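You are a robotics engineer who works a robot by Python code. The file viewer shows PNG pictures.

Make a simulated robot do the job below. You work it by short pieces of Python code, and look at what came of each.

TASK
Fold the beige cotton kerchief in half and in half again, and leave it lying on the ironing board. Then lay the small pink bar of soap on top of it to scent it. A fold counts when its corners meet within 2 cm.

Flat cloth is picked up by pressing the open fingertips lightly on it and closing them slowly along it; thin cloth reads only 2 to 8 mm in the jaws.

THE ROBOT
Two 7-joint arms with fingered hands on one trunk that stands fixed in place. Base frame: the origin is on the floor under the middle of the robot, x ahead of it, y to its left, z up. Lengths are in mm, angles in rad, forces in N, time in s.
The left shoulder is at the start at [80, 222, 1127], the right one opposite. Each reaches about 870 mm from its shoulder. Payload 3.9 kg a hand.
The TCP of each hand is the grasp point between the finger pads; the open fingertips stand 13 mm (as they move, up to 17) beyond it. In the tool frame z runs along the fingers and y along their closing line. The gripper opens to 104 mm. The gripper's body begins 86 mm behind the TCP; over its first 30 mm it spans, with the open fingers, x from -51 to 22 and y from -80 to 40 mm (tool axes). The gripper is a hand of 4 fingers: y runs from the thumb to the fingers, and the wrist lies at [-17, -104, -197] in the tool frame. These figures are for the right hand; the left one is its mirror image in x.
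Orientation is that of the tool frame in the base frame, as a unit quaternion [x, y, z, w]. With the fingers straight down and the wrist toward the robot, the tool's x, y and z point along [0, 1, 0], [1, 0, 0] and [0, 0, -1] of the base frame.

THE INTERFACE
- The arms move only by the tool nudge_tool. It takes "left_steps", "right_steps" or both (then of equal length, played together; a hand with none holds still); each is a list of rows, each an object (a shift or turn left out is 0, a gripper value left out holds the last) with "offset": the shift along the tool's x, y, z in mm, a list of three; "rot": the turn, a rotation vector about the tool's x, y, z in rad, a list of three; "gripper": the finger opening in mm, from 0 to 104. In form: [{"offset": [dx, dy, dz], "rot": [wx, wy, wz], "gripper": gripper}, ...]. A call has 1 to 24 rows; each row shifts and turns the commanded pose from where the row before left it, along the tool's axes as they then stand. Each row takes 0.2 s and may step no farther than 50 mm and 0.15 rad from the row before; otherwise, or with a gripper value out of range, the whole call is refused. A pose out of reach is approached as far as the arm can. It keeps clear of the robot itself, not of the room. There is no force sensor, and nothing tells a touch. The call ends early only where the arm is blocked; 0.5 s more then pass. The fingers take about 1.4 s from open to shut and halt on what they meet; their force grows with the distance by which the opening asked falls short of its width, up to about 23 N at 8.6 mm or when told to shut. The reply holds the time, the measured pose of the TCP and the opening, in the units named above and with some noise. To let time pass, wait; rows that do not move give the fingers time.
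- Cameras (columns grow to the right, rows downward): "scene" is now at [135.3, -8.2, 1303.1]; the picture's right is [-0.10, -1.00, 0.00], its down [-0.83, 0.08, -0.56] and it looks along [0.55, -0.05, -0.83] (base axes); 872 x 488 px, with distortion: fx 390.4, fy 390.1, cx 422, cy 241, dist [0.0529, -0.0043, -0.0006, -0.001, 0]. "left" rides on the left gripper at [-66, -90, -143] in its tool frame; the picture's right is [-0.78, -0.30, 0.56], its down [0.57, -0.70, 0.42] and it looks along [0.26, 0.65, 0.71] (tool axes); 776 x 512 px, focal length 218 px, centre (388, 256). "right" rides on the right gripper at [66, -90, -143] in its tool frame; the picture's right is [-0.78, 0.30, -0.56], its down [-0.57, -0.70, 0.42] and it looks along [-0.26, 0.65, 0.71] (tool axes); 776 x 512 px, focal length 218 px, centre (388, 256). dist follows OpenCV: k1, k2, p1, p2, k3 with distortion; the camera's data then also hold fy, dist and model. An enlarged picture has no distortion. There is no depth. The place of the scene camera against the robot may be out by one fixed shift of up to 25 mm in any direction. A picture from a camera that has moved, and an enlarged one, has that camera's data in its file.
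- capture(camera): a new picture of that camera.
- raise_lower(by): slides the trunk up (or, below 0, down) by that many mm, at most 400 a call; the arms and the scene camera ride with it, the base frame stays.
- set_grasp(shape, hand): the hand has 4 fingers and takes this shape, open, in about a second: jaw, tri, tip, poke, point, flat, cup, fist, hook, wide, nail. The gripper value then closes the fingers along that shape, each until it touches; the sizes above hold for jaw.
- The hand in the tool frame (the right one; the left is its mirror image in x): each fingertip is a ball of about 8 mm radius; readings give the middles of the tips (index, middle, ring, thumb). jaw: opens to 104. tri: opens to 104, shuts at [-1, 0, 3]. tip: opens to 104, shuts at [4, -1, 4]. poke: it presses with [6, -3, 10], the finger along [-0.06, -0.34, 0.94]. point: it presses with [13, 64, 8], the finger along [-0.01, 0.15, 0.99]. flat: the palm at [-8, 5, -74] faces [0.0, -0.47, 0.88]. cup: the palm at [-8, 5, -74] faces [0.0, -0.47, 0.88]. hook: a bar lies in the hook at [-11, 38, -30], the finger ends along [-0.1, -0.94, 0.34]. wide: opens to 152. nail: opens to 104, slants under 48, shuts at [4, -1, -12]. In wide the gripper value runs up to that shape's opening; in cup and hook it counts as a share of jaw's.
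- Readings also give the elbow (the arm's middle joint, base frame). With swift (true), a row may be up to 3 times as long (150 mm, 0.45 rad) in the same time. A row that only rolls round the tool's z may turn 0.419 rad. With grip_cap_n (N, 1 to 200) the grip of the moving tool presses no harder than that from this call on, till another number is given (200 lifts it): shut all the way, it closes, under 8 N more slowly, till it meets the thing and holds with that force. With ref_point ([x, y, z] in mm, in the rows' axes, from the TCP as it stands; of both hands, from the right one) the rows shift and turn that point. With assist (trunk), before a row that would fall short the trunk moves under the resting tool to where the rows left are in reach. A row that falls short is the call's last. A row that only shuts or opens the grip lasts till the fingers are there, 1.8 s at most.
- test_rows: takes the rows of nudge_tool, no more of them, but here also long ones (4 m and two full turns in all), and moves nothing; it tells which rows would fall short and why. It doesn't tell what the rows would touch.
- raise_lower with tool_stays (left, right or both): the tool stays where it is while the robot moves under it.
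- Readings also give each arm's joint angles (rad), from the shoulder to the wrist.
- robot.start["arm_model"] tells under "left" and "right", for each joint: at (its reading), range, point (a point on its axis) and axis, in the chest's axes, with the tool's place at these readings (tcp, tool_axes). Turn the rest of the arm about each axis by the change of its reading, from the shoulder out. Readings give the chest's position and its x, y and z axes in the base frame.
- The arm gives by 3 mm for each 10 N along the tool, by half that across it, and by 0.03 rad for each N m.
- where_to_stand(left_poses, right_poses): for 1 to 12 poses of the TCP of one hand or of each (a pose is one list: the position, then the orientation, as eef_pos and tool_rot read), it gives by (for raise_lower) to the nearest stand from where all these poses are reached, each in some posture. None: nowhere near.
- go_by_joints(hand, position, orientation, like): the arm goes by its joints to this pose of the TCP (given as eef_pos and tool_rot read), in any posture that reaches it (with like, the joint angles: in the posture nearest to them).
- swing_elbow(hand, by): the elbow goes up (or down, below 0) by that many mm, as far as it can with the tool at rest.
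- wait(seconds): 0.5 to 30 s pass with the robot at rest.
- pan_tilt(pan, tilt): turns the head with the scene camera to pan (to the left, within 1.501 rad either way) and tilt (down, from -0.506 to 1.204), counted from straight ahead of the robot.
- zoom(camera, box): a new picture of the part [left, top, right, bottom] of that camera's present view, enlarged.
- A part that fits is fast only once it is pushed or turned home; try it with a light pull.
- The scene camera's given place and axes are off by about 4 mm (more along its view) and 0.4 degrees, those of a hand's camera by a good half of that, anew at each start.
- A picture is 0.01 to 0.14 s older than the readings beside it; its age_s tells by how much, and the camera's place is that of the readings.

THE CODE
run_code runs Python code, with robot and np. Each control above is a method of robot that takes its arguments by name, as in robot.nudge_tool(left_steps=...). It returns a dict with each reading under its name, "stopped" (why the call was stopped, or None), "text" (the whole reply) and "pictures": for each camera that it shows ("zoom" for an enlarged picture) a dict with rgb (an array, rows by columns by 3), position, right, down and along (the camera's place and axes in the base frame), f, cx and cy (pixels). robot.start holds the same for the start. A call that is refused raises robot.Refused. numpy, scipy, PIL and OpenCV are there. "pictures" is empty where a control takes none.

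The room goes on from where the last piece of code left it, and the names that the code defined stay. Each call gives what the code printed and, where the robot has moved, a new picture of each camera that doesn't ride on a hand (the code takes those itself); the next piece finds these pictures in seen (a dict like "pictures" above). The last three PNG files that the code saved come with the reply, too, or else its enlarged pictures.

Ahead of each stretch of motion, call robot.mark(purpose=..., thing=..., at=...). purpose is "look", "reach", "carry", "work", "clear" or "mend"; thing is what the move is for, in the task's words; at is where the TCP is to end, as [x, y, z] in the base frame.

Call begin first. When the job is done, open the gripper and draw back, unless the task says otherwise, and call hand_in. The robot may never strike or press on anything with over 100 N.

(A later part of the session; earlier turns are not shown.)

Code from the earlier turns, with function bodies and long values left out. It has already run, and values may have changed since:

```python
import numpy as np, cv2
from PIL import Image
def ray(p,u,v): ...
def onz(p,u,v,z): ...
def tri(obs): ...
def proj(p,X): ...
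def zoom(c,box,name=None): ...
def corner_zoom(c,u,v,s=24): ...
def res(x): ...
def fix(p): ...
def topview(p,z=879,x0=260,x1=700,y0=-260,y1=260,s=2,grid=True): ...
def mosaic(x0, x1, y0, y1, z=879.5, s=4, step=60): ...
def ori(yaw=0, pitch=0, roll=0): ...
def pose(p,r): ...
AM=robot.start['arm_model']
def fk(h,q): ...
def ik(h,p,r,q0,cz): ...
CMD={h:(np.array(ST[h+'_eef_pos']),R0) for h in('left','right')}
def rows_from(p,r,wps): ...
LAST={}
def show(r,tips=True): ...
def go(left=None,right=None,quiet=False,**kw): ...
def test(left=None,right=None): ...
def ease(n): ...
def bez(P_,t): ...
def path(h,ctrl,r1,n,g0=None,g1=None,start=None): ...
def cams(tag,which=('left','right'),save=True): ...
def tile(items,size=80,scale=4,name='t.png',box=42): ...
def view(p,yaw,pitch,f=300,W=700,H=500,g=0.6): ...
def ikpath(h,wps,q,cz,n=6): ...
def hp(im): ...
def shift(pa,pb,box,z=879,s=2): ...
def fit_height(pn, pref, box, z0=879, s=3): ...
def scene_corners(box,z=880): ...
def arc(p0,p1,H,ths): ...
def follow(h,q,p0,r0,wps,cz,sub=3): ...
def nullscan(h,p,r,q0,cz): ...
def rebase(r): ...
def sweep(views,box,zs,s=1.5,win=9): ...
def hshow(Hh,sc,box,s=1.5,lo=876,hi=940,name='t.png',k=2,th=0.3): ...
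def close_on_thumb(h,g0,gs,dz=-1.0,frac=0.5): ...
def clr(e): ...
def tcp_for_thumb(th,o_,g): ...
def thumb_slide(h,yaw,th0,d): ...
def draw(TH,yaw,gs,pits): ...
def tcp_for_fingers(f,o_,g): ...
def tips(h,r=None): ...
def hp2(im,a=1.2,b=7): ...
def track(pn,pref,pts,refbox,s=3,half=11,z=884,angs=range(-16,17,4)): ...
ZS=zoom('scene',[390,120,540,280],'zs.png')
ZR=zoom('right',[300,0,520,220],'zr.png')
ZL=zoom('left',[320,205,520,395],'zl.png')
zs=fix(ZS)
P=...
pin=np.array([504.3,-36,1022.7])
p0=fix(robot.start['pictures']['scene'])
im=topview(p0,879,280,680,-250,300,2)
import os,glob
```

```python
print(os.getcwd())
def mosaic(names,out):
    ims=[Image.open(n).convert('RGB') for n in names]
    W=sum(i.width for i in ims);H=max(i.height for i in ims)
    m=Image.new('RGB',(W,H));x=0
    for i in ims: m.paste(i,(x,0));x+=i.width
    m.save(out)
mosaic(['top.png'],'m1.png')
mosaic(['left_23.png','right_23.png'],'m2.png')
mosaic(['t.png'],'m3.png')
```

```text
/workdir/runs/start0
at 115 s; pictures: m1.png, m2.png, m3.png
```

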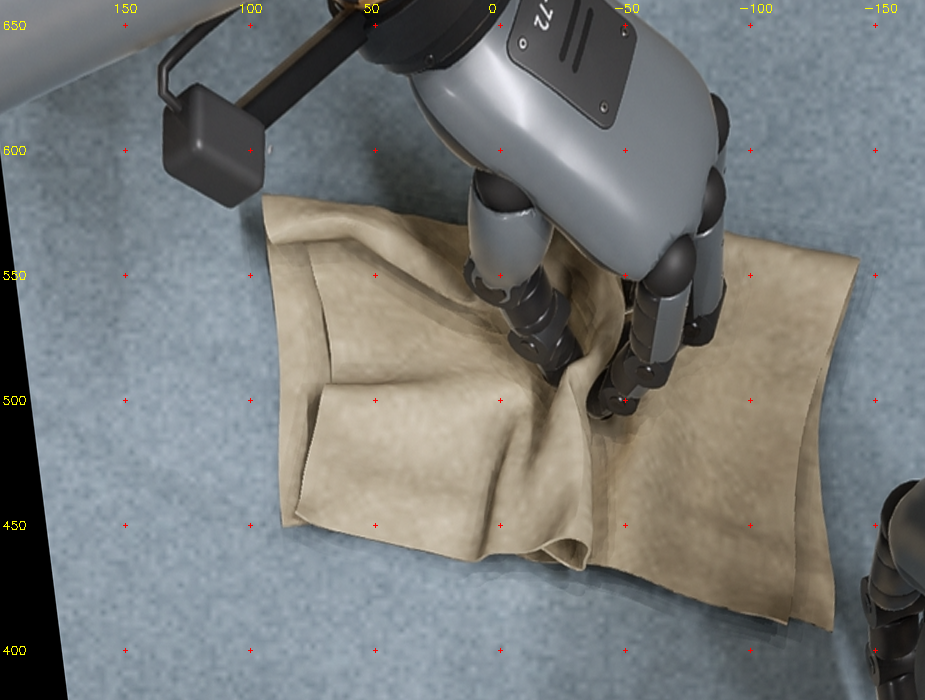

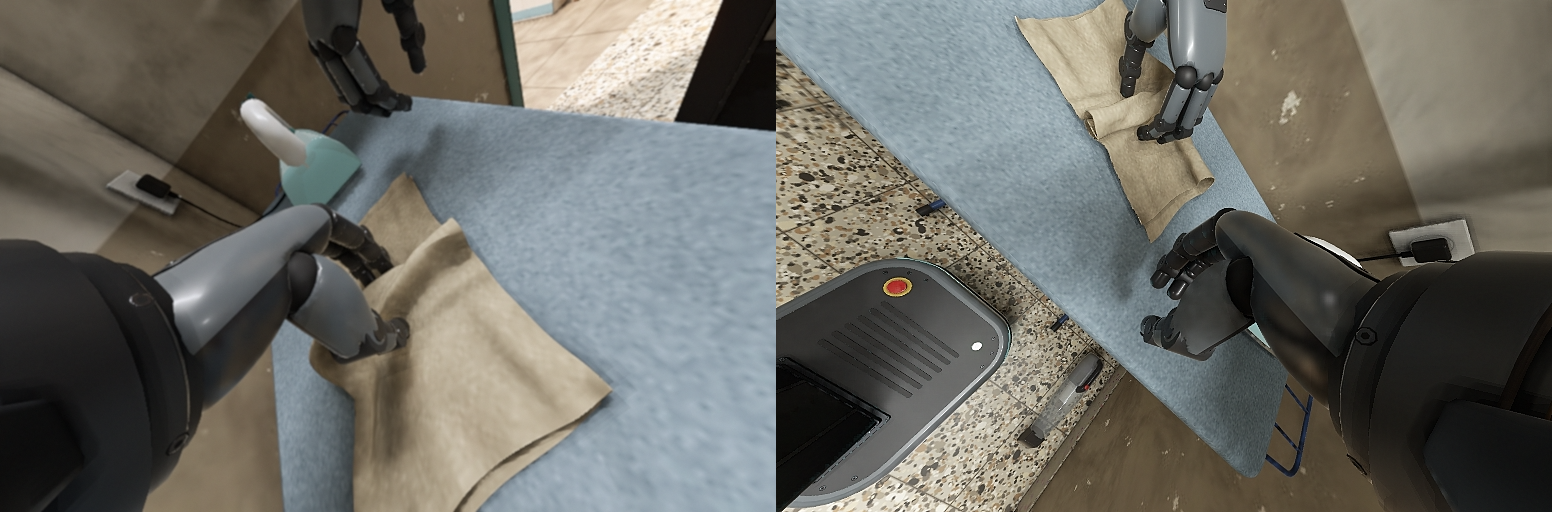

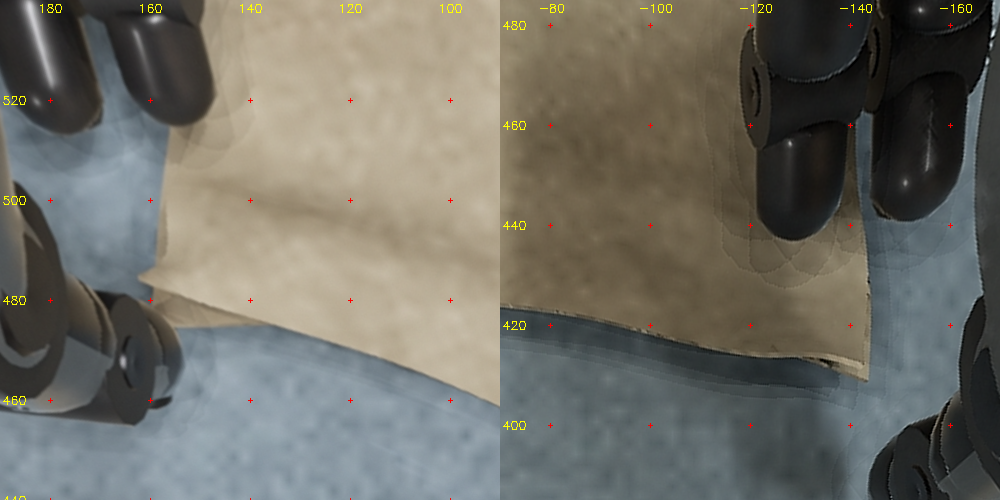

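```python
oL=CMD['left'][1]
w=path('left',[[505,-25,1065],[505,40,1070],[505,110,1058]],oL,9)
print(test(w,None))
q=np.array(LAST['left_joint angles'])
w2=w+path('left',[[505,60,1020],[505,-50,900]],oL,6,start=(np.array(w[-1][0]),oL))
for (qq,e,el),x in zip(follow('left',q,*CMD['left'],w2,1285.5),w2): print(np.round(x[0]),qq.round(2),np.round(e,1),el.round())
print(AM['left']['range'])
```

```text
every row is in reach
left fingertips at the last pose, as now bent (base frame): [[496.0, 99.0, 1053.0], [514.0, 97.0, 1055.0], [534.0, 97.0, 1058.0], [505.0, 115.0, 1056.0]]
[ 505.  -33. 1029.] [ 1.04  0.73 -0.97  1.82  1.63 -1.18 -0.61] 0.0 [ 331.  351. 1205.]
[ 505.  -27. 1039.] [ 1.04  0.75 -0.96  1.83  1.65 -1.19 -0.61] 0.0 [ 330.  356. 1209.]
[ 505.  -15. 1050.] [ 1.04  0.79 -0.93  1.86  1.67 -1.21 -0.61] 0.0 [ 326.  364. 1214.]
[ 505.    4. 1058.] [ 1.03  0.84 -0.9   1.88  1.71 -1.23 -0.63] 0.0 [ 320.  377. 1219.]
[ 505.   27. 1062.] [ 1.    0.89 -0.87  1.9   1.74 -1.25 -0.67] 0.0 [ 310.  392. 1222.]
[ 505.   54. 1064.] [ 0.97  0.96 -0.83  1.92  1.78 -1.26 -0.71] 0.0 [ 298.  408. 1226.]
[ 505.   78. 1062.] [ 0.93  1.01 -0.81  1.93  1.82 -1.27 -0.76] 0.0 [ 286.  421. 1228.]
[ 505.   98. 1060.] [ 0.91  1.05 -0.78  1.93  1.84 -1.28 -0.81] 0.0 [ 276.  431. 1230.]
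[ 505.  110. 1058.] [ 0.89  1.08 -0.77  1.93  1.86 -1.29 -0.83] 0.0 [ 271.  437. 1231.]
[ 505.   99. 1049.] [ 0.89  1.05 -0.79  1.93  1.83 -1.27 -0.82] 0.0 [ 275.  431. 1226.]
[ 505.   77. 1030.] [ 0.9   0.99 -0.84  1.92  1.77 -1.23 -0.8 ] 0.0 [ 283.  419. 1215.]
[ 505.   45. 1000.] [ 0.9   0.89 -0.92  1.87  1.68 -1.18 -0.77] 0.0 [ 295.  399. 1198.]
[505.   7. 961.] [ 0.9   0.77 -1.    1.8   1.59 -1.12 -0.75] 0.0 [ 307.  371. 1178.]
[505. -28. 924.] [ 0.9   0.65 -1.07  1.69  1.52 -1.06 -0.74] 0.0 [ 315.  341. 1160.]
[505. -50. 900.] [ 0.9   0.57 -1.11  1.61  1.48 -1.02 -0.75] 0.0 [ 319.  320. 1150.]
[[-1.15192, 2.96706], [-0.40143, 2.56563], [-2.56563, 2.56563], [0.03491, 2.51327], [-2.86234, 2.86234], [-2.00713, 2.00713], [-3.00197, 3.00197]]
at 115 s; pictures: scene
```

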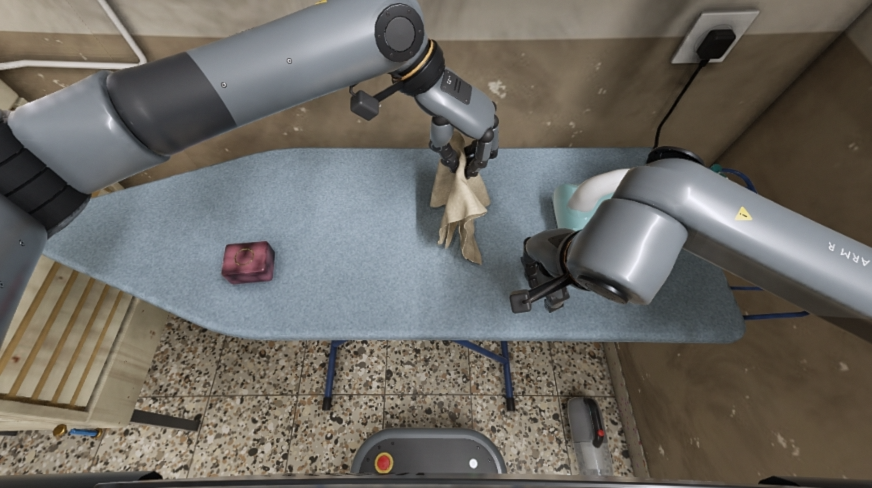

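```python
robot.mark(purpose='carry',thing='beige cotton kerchief',at=[505,110,1058])
r=go(w,None)
def look3(tag,box=None):
    C=cams(tag,save=False)
    X=np.array(LAST['left_eef_pos'])
    return C
C31=cams('31',save=False)
def zc(cam,p,X,half,name):
    uv=proj(fix(p) if cam=='scene' else p,np.array(X,float))[0]
    H,W=p['rgb'].shape[:2];a=W/H
    l=int(np.clip(uv[0]-half*a,0,W-2*half*a));t=int(np.clip(uv[1]-half,0,H-2*half))
    z=zoom(cam,[l,t,int(l+2*half*a),t+2*half],name)
    return fix(z) if cam=='scene' else z
S31=robot.capture(camera='scene')['pictures']['scene']
zs=zc('scene',S31,[490,110,960],85,'zs.png')
zr=zc('right',C31['right'],[480,110,950],90,'zr.png')
zl=zc('left',C31['left'],[490,110,950],95,'zl.png')
```

```text
t 117.4 stopped None
left [ 505.4  110.1 1057.6] err [ 0.4  0.1 -0.4] rot err [-0.007 -0.007  0.004] gap 8.1
   tips [[-8.7, 10.8, 3.8], [11.3, 10.0, 3.0], [29.8, 6.7, 0.7], [-1.4, -6.1, 0.7]] z [1053.8 1054.7 1057.2 1056.9]
right [ 348.4 -158.3  935.4] err [ 0.4 -0.3 -0.6] rot err [-0.001  0.    -0.003] gap 26.0
   tips [[8.9, 20.2, 4.0], [-11.3, 20.3, 4.0], [-30.6, 19.4, -0.3], [0.6, -21.2, 2.3]] z [925.5 928.2 935.2 938.2]
at 119 s; pictures: scene, zs.png, zr.png, zl.png
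```

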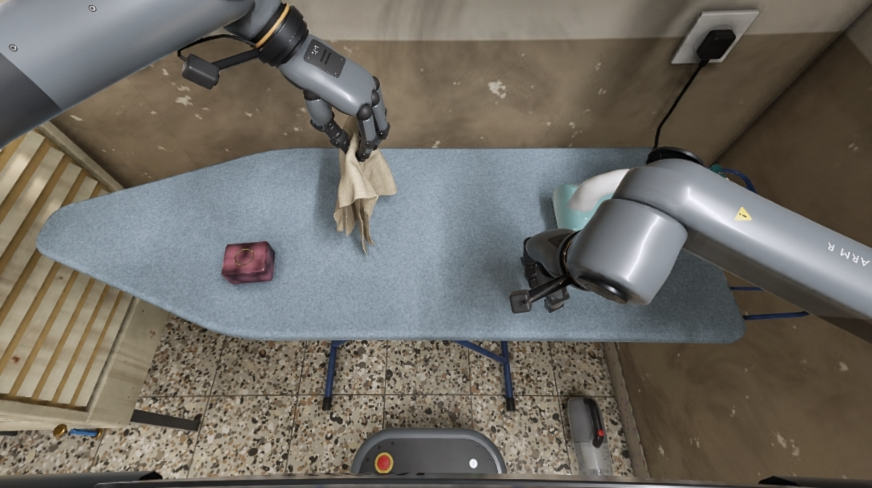

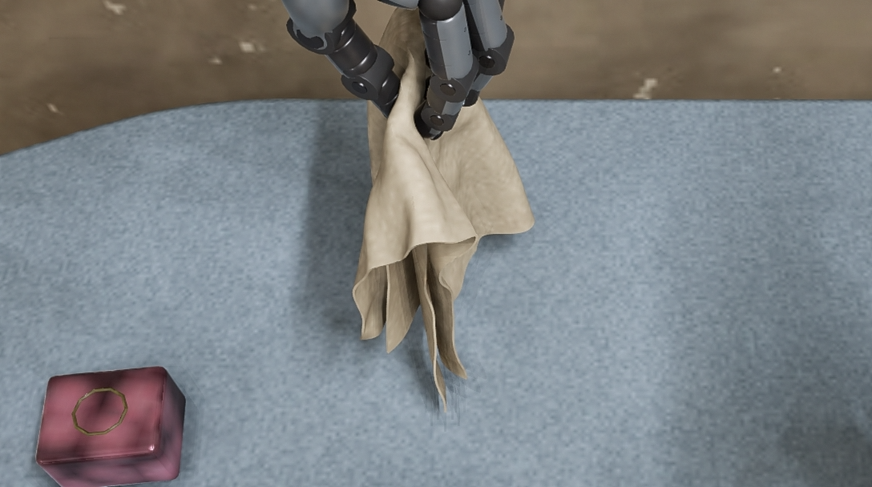

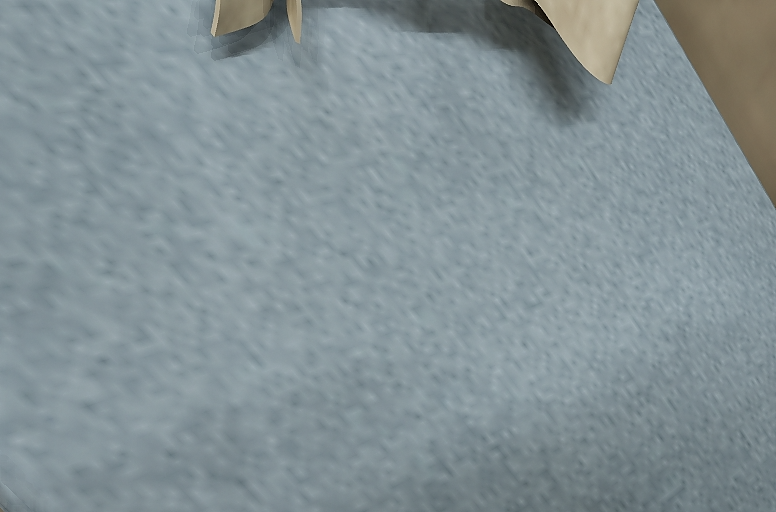

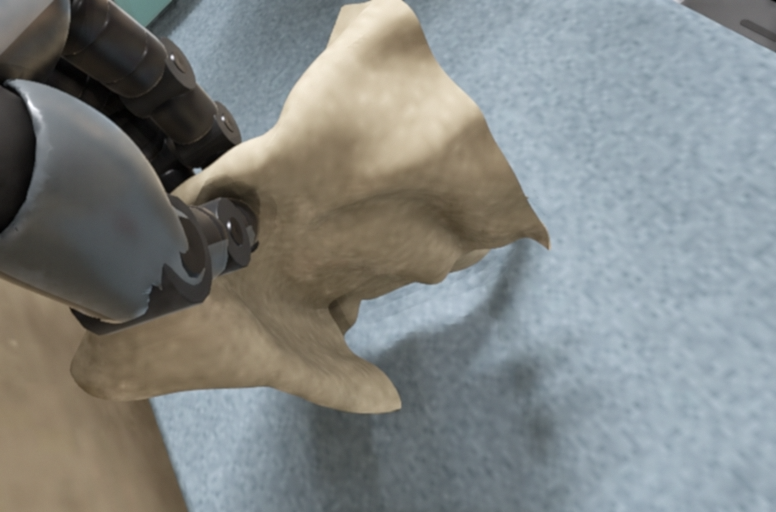

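```python
pin=np.array(LAST['left_eef_pos'])
for k,(a,b) in {'BR':((446,413),(214,37)),'TR':((467,379),(299,44)),'FR':((534,228),(610,84))}.items():
    X,e=tri([(zs,*a),(zr,*b)]);print(k,X.round(1),np.round(e,1),'d',np.linalg.norm(X-pin).round(1))
for k,(a,b) in {'TL':((362,339),(549,249))}.items():
    X,e=tri([(zs,*a),(zl,*b)]);print(k,X.round(1),np.round(e,1),'d',np.linalg.norm(X-pin).round(1))
for z in (900,910,920,930,940): print(z,'BL',onz(zs,387,352,z).round(1),'FL',onz(zl,400,408,z).round(1))
```

```text
BR [426.7 108.6 885.7] [0.2 0.2] d 189.0
TR [444.1  96.7 894.6] [0.3 0.3] d 174.7
FR [539.6  58.8 912.8] [2.6 2.6] d 157.4
TL [440.4 145.9 945.6] [1.1 1.1] d 134.4
900 BL [458.5 143.  900. ] FL [537.4 145.5 900. ]
910 BL [452.6 140.7 910. ] FL [534.6 147.7 910. ]
920 BL [446.7 138.5 920. ] FL [531.8 149.9 920. ]
930 BL [440.8 136.2 930. ] FL [529.  152.1 930. ]
940 BL [434.9 134.  940. ] FL [526.2 154.3 940. ]
at 119 s; pictures: none, as the robot has not moved
```

```python
o1=ori(-100,-6,0)
w=[([507,100,1052],ori(-100,-1,0),None),([510,85,1045],ori(-100,-2,0),None),([513,68,1037],ori(-100,-4,0),None),([514,52,1028],ori(-100,-5,0),None),([513,42,1020],o1,None)]
print(test(w,None))
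robot.mark(purpose='work',thing='beige cotton kerchief',at=[513,42,1020])
r=go(w,None)
def look(tag,X,hs=75,hr=85,hl=95):
    global zs,zr,zl,CC,SS
    CC=cams(tag,save=False);SS=robot.capture(camera='scene')['pictures']['scene']
    zs=zc('scene',SS,X,hs,'zs.png');zr=zc('right',CC['right'],X,hr,'zr.png');zl=zc('left',CC['left'],X,hl,'zl.png')
look('32',[490,60,930])
```

```text
every row is in reach
left fingertips at the last pose, as now bent (base frame): [[504.0, 32.0, 1014.0], [523.0, 29.0, 1016.0], [542.0, 29.0, 1019.0], [514.0, 47.0, 1019.0]]
t 120.6 stopped None
left [ 514.3   40.5 1017.5] err [ 1.3 -1.5 -2.5] rot err [-0.003 -0.005  0.004] gap 8.0
   tips [[-8.7, 10.8, 3.8], [11.3, 10.0, 3.0], [29.8, 6.7, 0.7], [-1.4, -6.1, 0.7]] z [1012.6 1013.5 1016.3 1017.4]
right [ 348.6 -158.3  935.4] err [ 0.6 -0.3 -0.6] rot err [-0.001  0.    -0.003] gap 26.0
   tips [[8.9, 20.2, 4.0], [-11.3, 20.3, 4.0], [-30.6, 19.4, -0.3], [0.6, -21.2, 2.3]] z [925.5 928.2 935.2 938.2]
at 122 s; pictures: scene, zs.png, zr.png, zl.png
```

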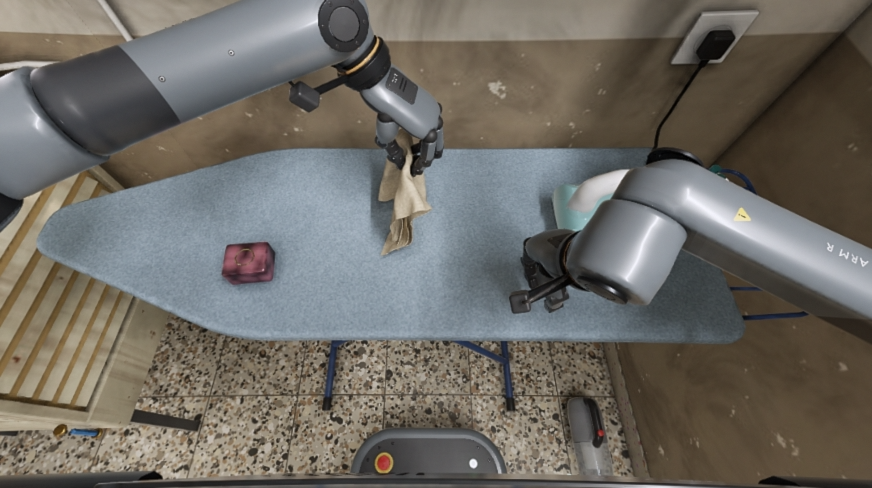

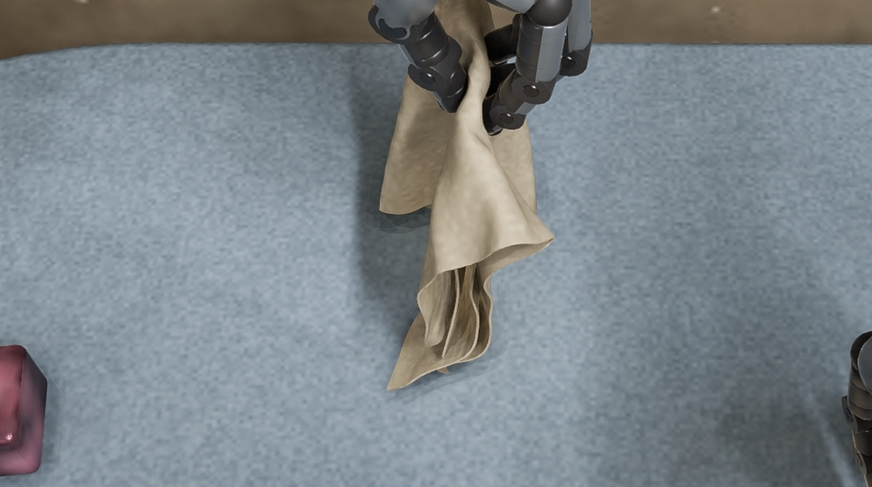

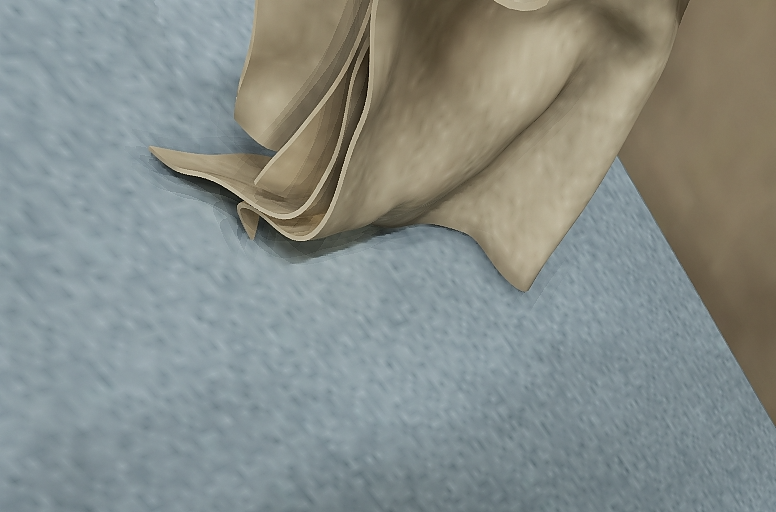

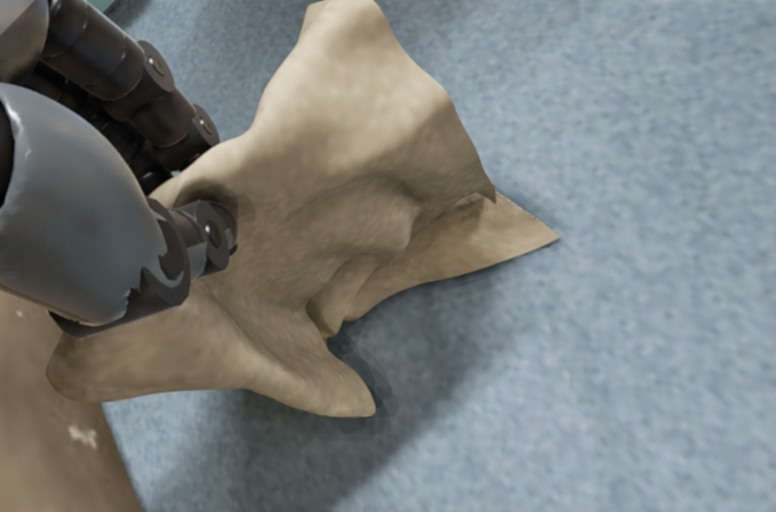

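```python
pin=np.array(LAST['left_eef_pos'])
def T(name,*obs):
    X,e=tri(list(obs));print(name,X.round(1),np.round(e,1),'rel',(X-pin).round(0),'d',np.linalg.norm(X-pin).round(1));return X
T('BR',(zs,388,390),(zr,150,147),(zl,559,238))
T('TR',(zs,447,373),(zr,252,238))
T('TL',(zs,428,345),(zr,236,117),(zl,496,202))
T('BL',(zs,443,357),(zr,254,183))
T('FL',(zs,379,210),(zl,375,414))
print('FR',onz(zr,525,291,880).round(1), 'BR',onz(zs,388,390,880).round(1),onz(zr,150,147,880).round(1),onz(zl,559,238,880).round(1))
```

```text
BR [436.4  85.5 876.1] [1.1 0.7 1.8] rel [ -78.   45. -141.] d 167.6
TR [447.8  56.4 873.4] [0.5 0.5] rel [ -66.   16. -144.] d 159.5
TL [445.1  64.7 906.4] [0.4 1.3 1. ] rel [ -69.   24. -111.] d 133.1
BL [445.7  57.4 893.6] [0.2 0.2] rel [ -69.   17. -124.] d 142.6
FL [544.4  94.6 885.2] [1.9 1.9] rel [  30.   54. -132.] d 146.1
FR [544.    6.2 880. ] BR [433.8  86.  880. ] [432.9  82.8 880. ] [437.6  84.6 880. ]
at 122 s; pictures: none, as the robot has not moved
```

```python
za=zc('scene',SS,[445,62,890],28,'z1.png');zb=zc('right',CC['right'],[445,62,892],36,'z2.png')
for nm,d in (('x',[10,0,0]),('y',[0,10,0]),('z',[0,0,10])):
    X=np.array([445,57,882.]);print(nm,(proj(zb,X+d)-proj(zb,X)).round(0),(proj(za,X+d)-proj(za,X)).round(0))
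Image.fromarray(CC['right']['rgb']).save('r.png')
```

```text
x [[ 59. -14.]] [[  2. -45.]]
y [[-55. -73.]] [[-52.   0.]]
z [[ 13. -64.]] [[ -3. -25.]]
at 122 s; pictures: z1.png, z2.png, r.png
```

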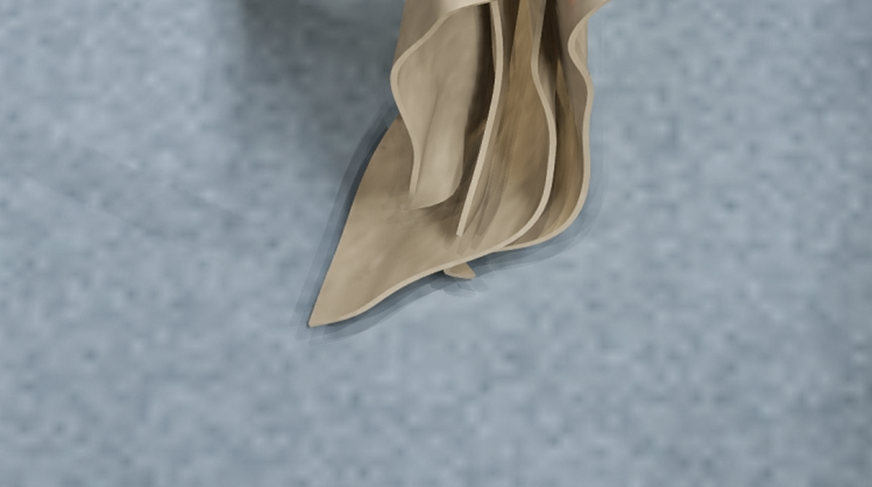

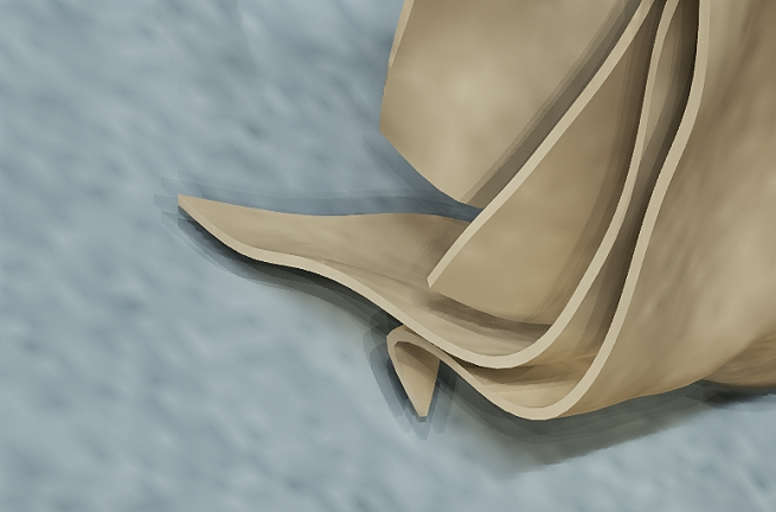

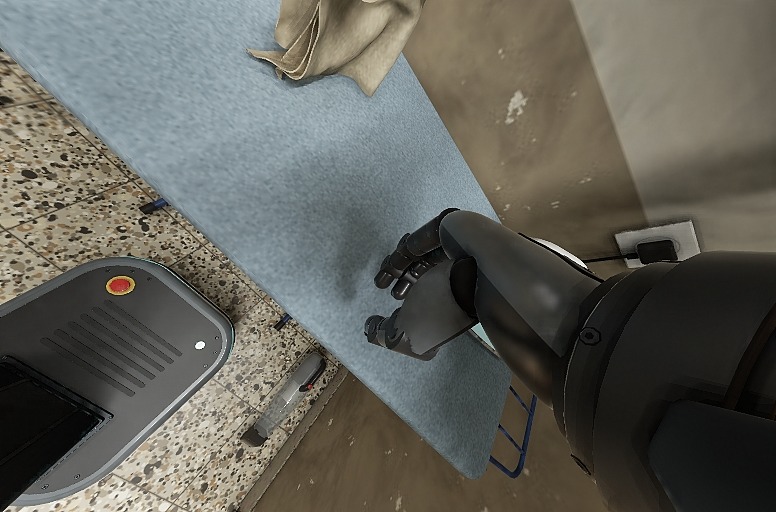

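```python
w=[([514,39,1021],ori(-95,-7,0),None),([515,36,1024],ori(-89,-8,0),None),([516,33,1027],ori(-84,-9,0),None),([517,31,1029],ori(-81,-10,0),None)]
print(test(w,None))
robot.mark(purpose='mend',thing='beige cotton kerchief',at=[517,31,1029])
r=go(w,None)
look('33',[490,30,930])
zb=zc('right',CC['right'],[452,30,895],40,'zl.png')
```

```text
every row is in reach
left fingertips at the last pose, as now bent (base frame): [[511.0, 18.0, 1023.0], [530.0, 22.0, 1024.0], [548.0, 27.0, 1028.0], [516.0, 35.0, 1029.0]]
t 122.9 stopped None
left [ 516.8   28.  1028.8] err [-0.2 -3.  -0.2] rot err [-0.005 -0.004 -0.003] gap 8.0
   tips [[-8.7, 10.8, 3.8], [11.3, 10.0, 3.0], [29.8, 6.7, 0.7], [-1.4, -6.1, 0.7]] z [1023.2 1024.2 1027.1 1029.1]
right [ 348.6 -158.5  935.4] err [ 0.6 -0.5 -0.6] rot err [-0.001  0.    -0.003] gap 26.0
   tips [[8.9, 20.2, 4.0], [-11.3, 20.3, 4.0], [-30.6, 19.4, -0.3], [0.6, -21.2, 2.3]] z [925.5 928.2 935.2 938.2]
at 124 s; pictures: scene, zs.png, zr.png, zl.png
```

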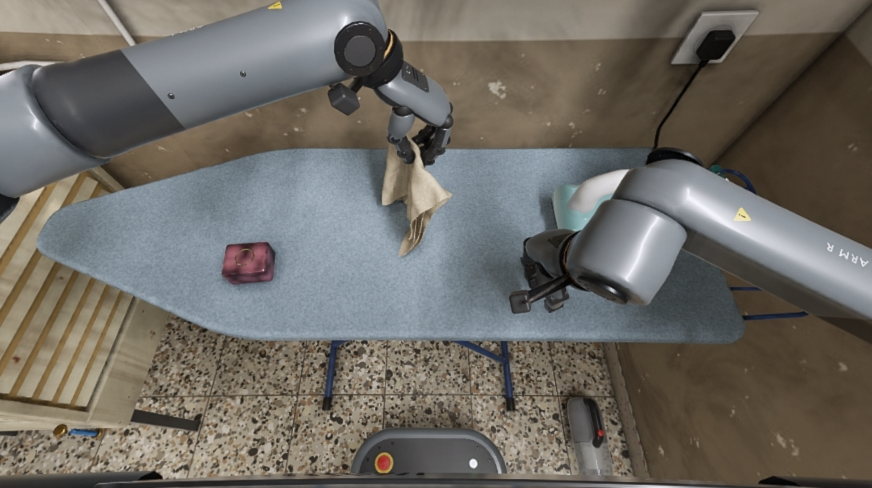

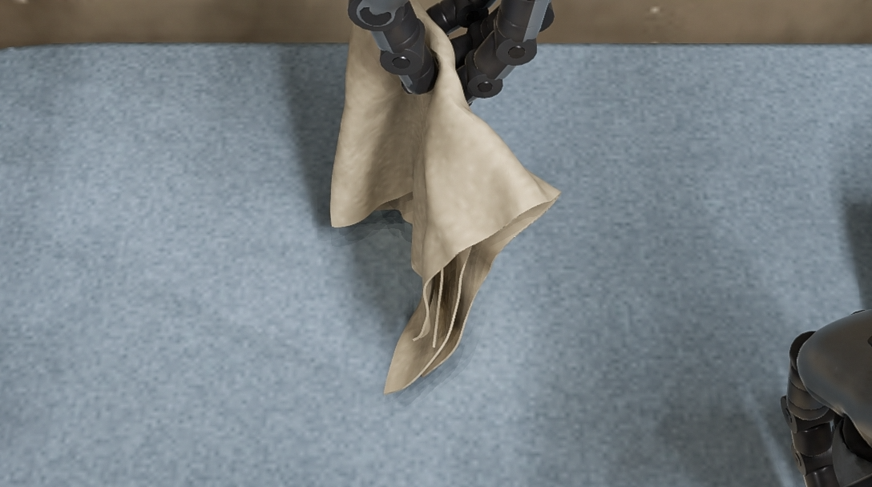

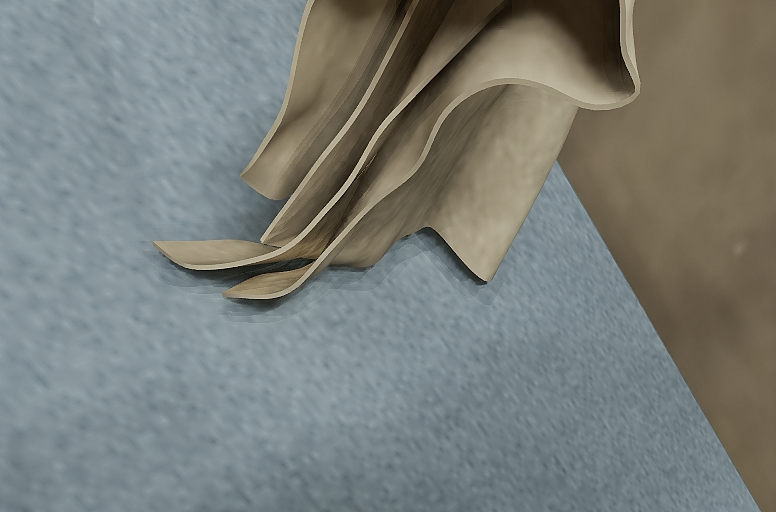

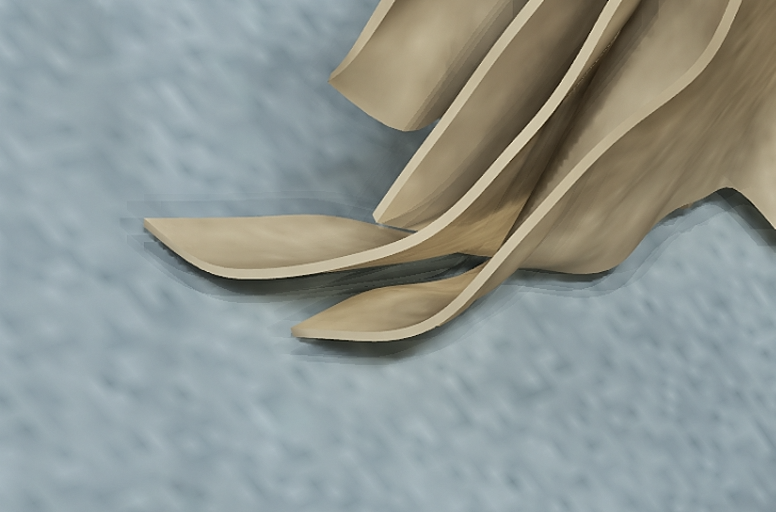

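```python
pin=np.array(LAST['left_eef_pos'])
T('BR',(zs,385,393),(zr,153,242))
T('TL',(zs,413,340),(zr,240,177))
T('BL',(zs,434,347),(zr,262,241))
print('BR',onz(zr,153,242,880).round(1),onz(zs,385,393,880).round(1),'TR',onz(zr,223,295,880).round(1),'FR',onz(zr,488,282,880).round(1),'FL',onz(zs,331,226,882).round(1))
zl=zc('left',CC['left'],[490,30,930],95,'zl.png')
za=zc('scene',SS,[447,35,890],28,'z1.png')
```

```text
BR [434.6  56.9 874.9] [0.2 0.2] rel [ -82.   29. -154.] d 176.9
TL [443.8  41.2 914.3] [0.3 0.3] rel [ -73.   13. -114.] d 136.4
BL [446.5  31.  903. ] [0.4 0.4] rel [ -70.    3. -126.] d 144.2
BR [430.6  53.5 880. ] [432.1  56.5 880. ] TR [440.   33.3 880. ] FR [562.5   5.4 880. ] FL [534.7  89.2 882. ]
at 124 s; pictures: zl.png, z1.png
```

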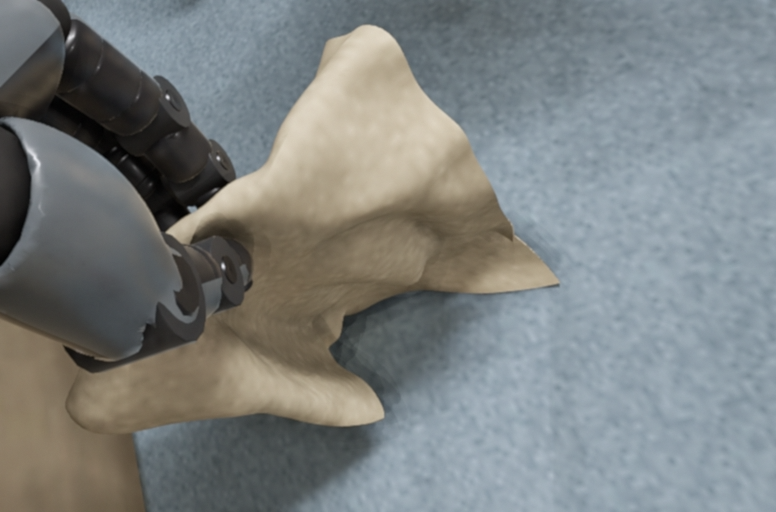

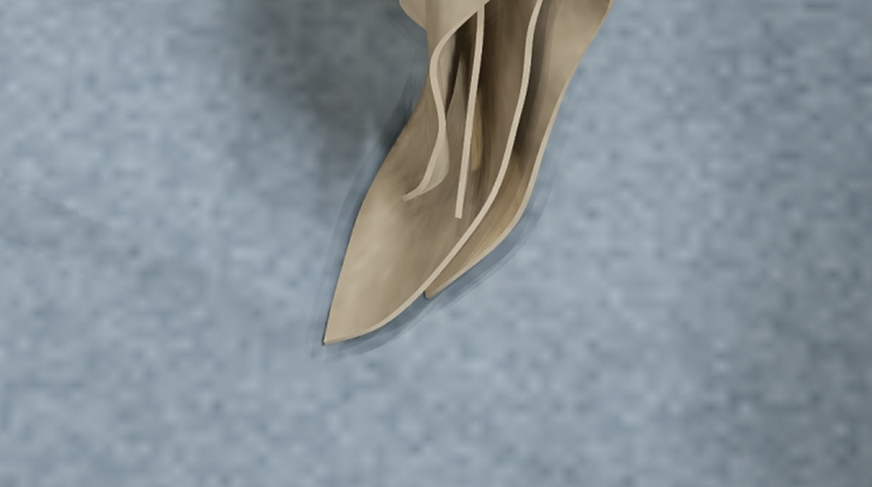

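```python
w=[([517,24,1025],ori(-81,-11,0),None),([518,14,1020],ori(-81,-12,0),None),([519,3,1015],ori(-81,-13,0),None),([519,-6,1013],ori(-81,-14,0),None)]
robot.mark(purpose='work',thing='beige cotton kerchief',at=[519,-6,1013])
r=go(w,None)
look('34',[490,20,920])
```

```text
t 124.9 stopped None
left [ 520.1   -8.3 1013.2] err [ 1.1 -2.3  0.2] rot err [-0.005 -0.004 -0.   ] gap 7.7
   tips [[-8.7, 10.8, 3.8], [11.3, 10.0, 3.0], [30.0, 5.9, -0.2], [-1.4, -6.1, 0.7]] z [1006.9 1007.9 1012.1 1014. ]
right [ 347.7 -158.1  935.2] err [-0.3 -0.1 -0.8] rot err [-0.001  0.    -0.003] gap 26.0
   tips [[8.9, 20.2, 4.0], [-11.3, 20.3, 4.0], [-30.6, 19.4, -0.3], [0.6, -21.2, 2.3]] z [925.3 928.  935.  938. ]
at 125 s; pictures: scene, zs.png, zr.png, zl.png
```

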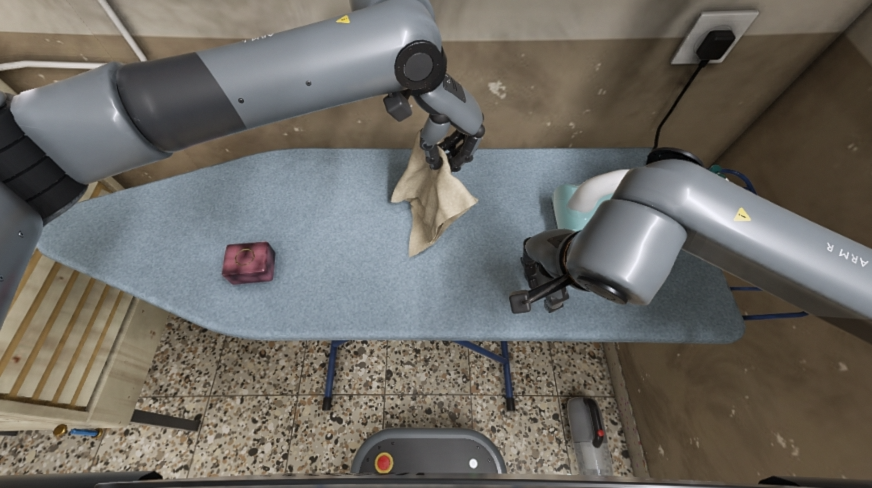

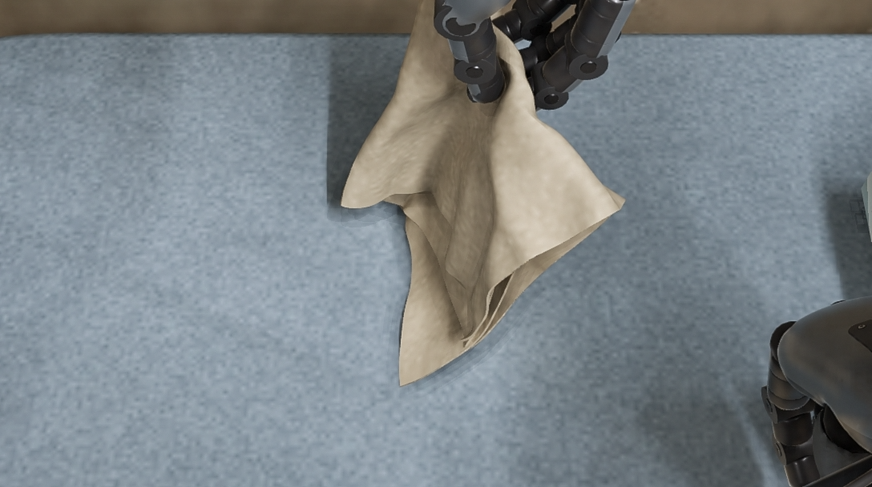

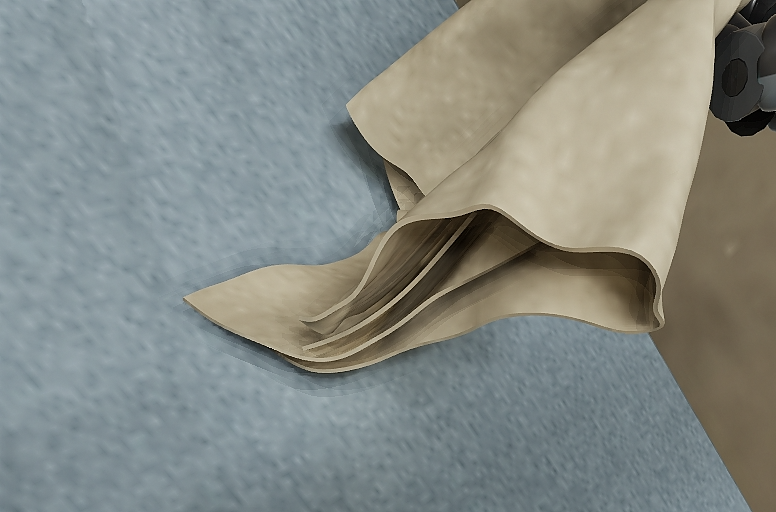

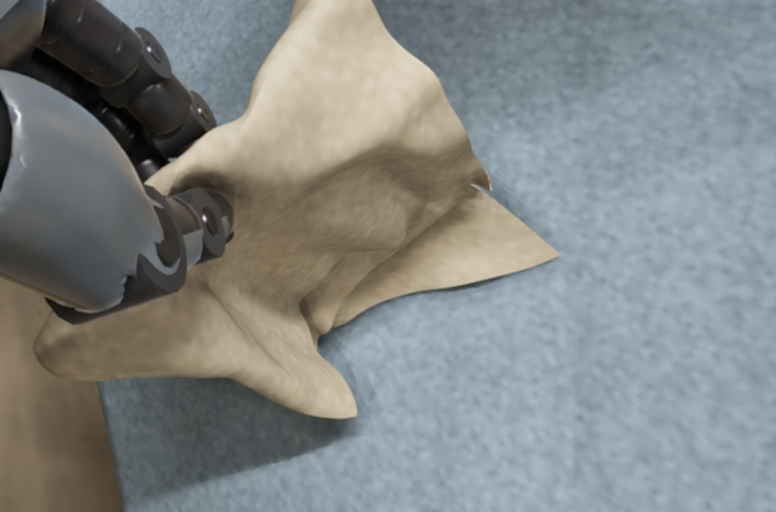

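```python
pin=np.array(LAST['left_eef_pos'])
T('BR',(zs,400,386),(zr,183,299),(zl,559,256))
T('TL',(zs,460,341),(zr,300,321))
T('BL',(zs,465,347),(zr,302,348))
T('FL',(zs,341,206),(zr,346,105),(zl,356,417))
print('BR',onz(zr,183,299,881).round(1),onz(zs,400,386,881).round(1))
za=zc('scene',SS,[460,15,890],36,'z1.png');zb=zc('right',CC['right'],[450,15,890],36,'z2.png')
```

```text
BR [433.6  39.2 873.7] [0.2 0.5 0.5] rel [ -87.   47. -140.] d 170.9
TL [447.2   8.3 898. ] [0.4 0.4] rel [ -73.   17. -115.] d 137.4
BL [449.6   5.5 887.8] [0.7 0.7] rel [ -70.   14. -125.] d 144.5
FL [535.5  72.9 891.9] [0.9 0.5 0.6] rel [  15.   81. -121.] d 146.7
BR [428.3  34.5 881. ] [430.  39. 881.]
at 125 s; pictures: z1.png, z2.png
```

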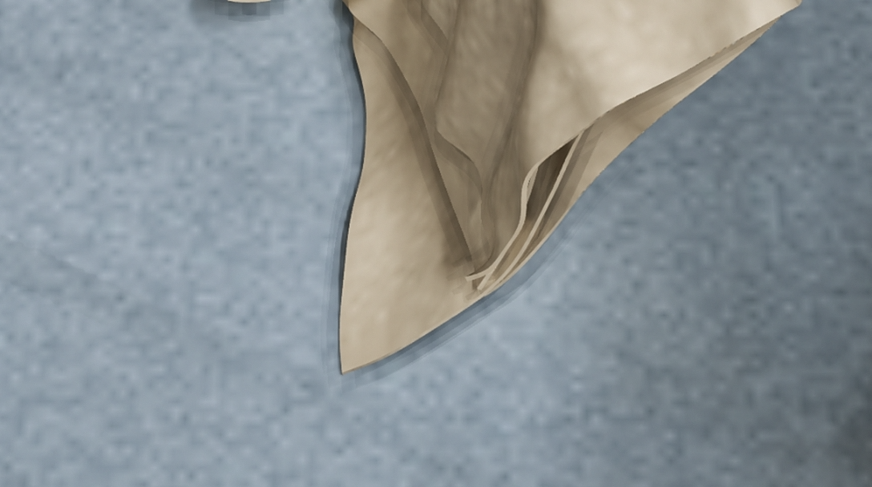

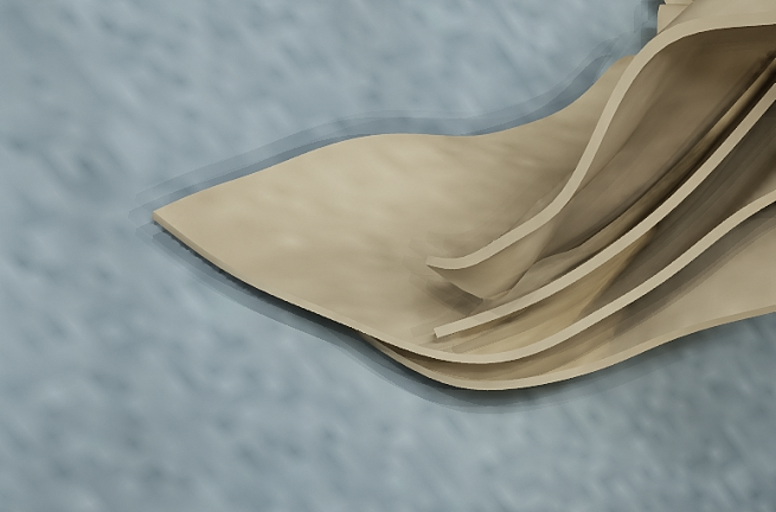

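```python
w=[([516,-4,1012.5],ori(-84,-14,0),None),([511,0,1012],ori(-89,-14,0),None),([506,3,1011.5],ori(-93,-14,0),None),([504,4,1011],ori(-95,-14,0),None)]
robot.mark(purpose='work',thing='beige cotton kerchief',at=[504,4,1011])
r=go(w,None)
look('35',[480,25,920],hs=65,hr=70)
```

```text
t 126.2 stopped None
left [ 504.5    1.7 1009.3] err [ 0.5 -2.3 -1.7] rot err [ 0.    -0.007 -0.   ] gap 7.7
   tips [[-8.7, 10.8, 3.8], [11.3, 10.0, 3.0], [30.0, 5.9, -0.2], [-1.4, -6.1, 0.7]] z [1002.9 1004.  1008.3 1010.1]
right [ 347.6 -158.   935.2] err [-0.4  0.  -0.8] rot err [-0.001  0.    -0.003] gap 26.0
   tips [[8.9, 20.2, 4.0], [-11.3, 20.3, 4.0], [-30.6, 19.4, -0.3], [0.6, -21.2, 2.3]] z [925.3 928.  935.  938. ]
at 126 s; pictures: scene, zs.png, zr.png, zl.png
```

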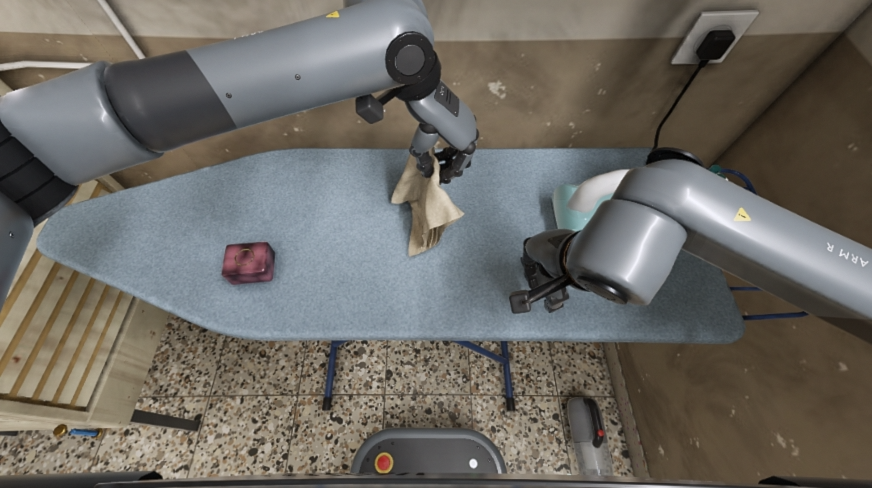

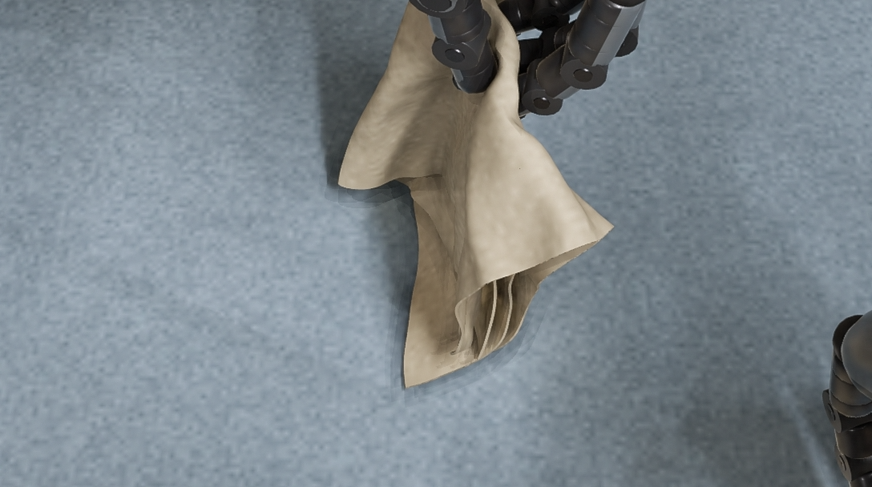

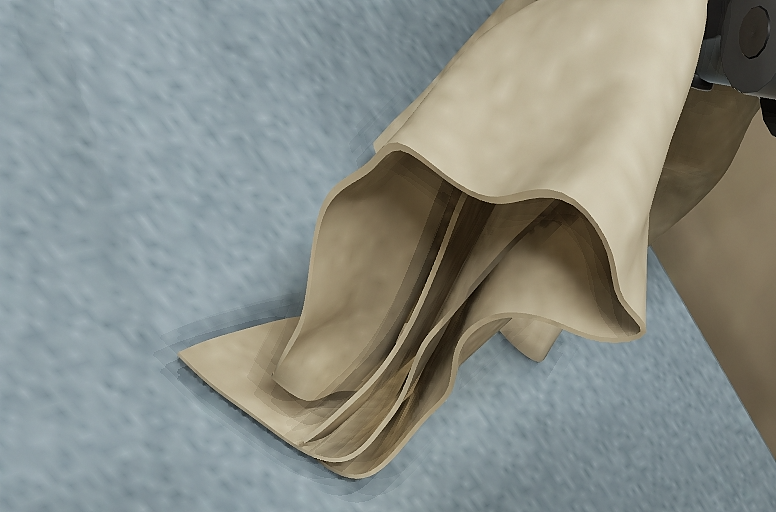

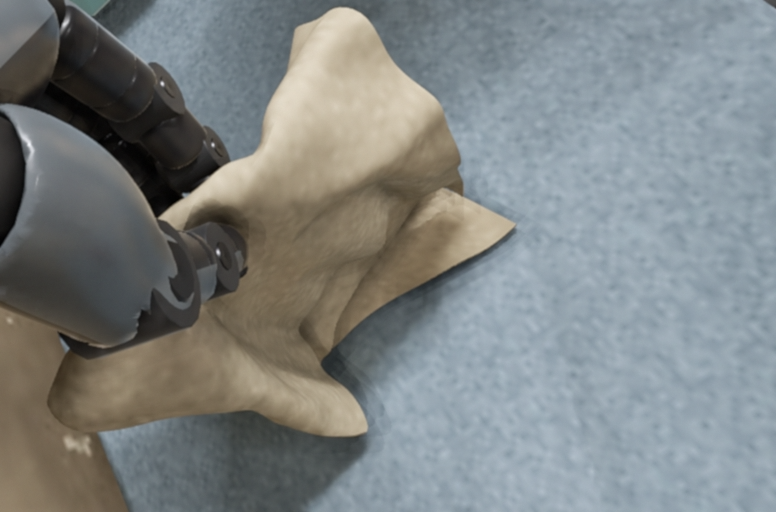

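```python
pin=np.array(LAST['left_eef_pos'])
T('BR',(zs,405,388),(zr,179,353),(zl,515,226))
T('TL',(zs,451,353),(zr,273,375))
T('BL',(zs,478,361),(zr,302,443))
T('FL',(zs,338,183),(zl,367,433))
print('FR',onz(zr,541,362,880).round(1))
za=zc('scene',SS,[460,15,890],30,'z1.png');zb=zc('right',CC['right'],[450,15,890],36,'z2.png');zd=zc('left',CC['left'],[470,25,890],45,'z3.png')
```

```text
BR [433.8  38.9 876.3] [0.7 0.4 0.5] rel [ -71.   37. -133.] d 155.1
TL [443.2  18.6 891.1] [0.4 0.4] rel [ -61.   17. -118.] d 134.3
BL [446.3   6.3 879. ] [0.9 0.9] rel [ -58.    5. -130.] d 142.8
FL [542.3  73.2 880.1] [0. 0.] rel [  38.   72. -129.] d 152.5
FR [558.4  -1.3 880. ]
at 126 s; pictures: z1.png, z2.png, z3.png
```

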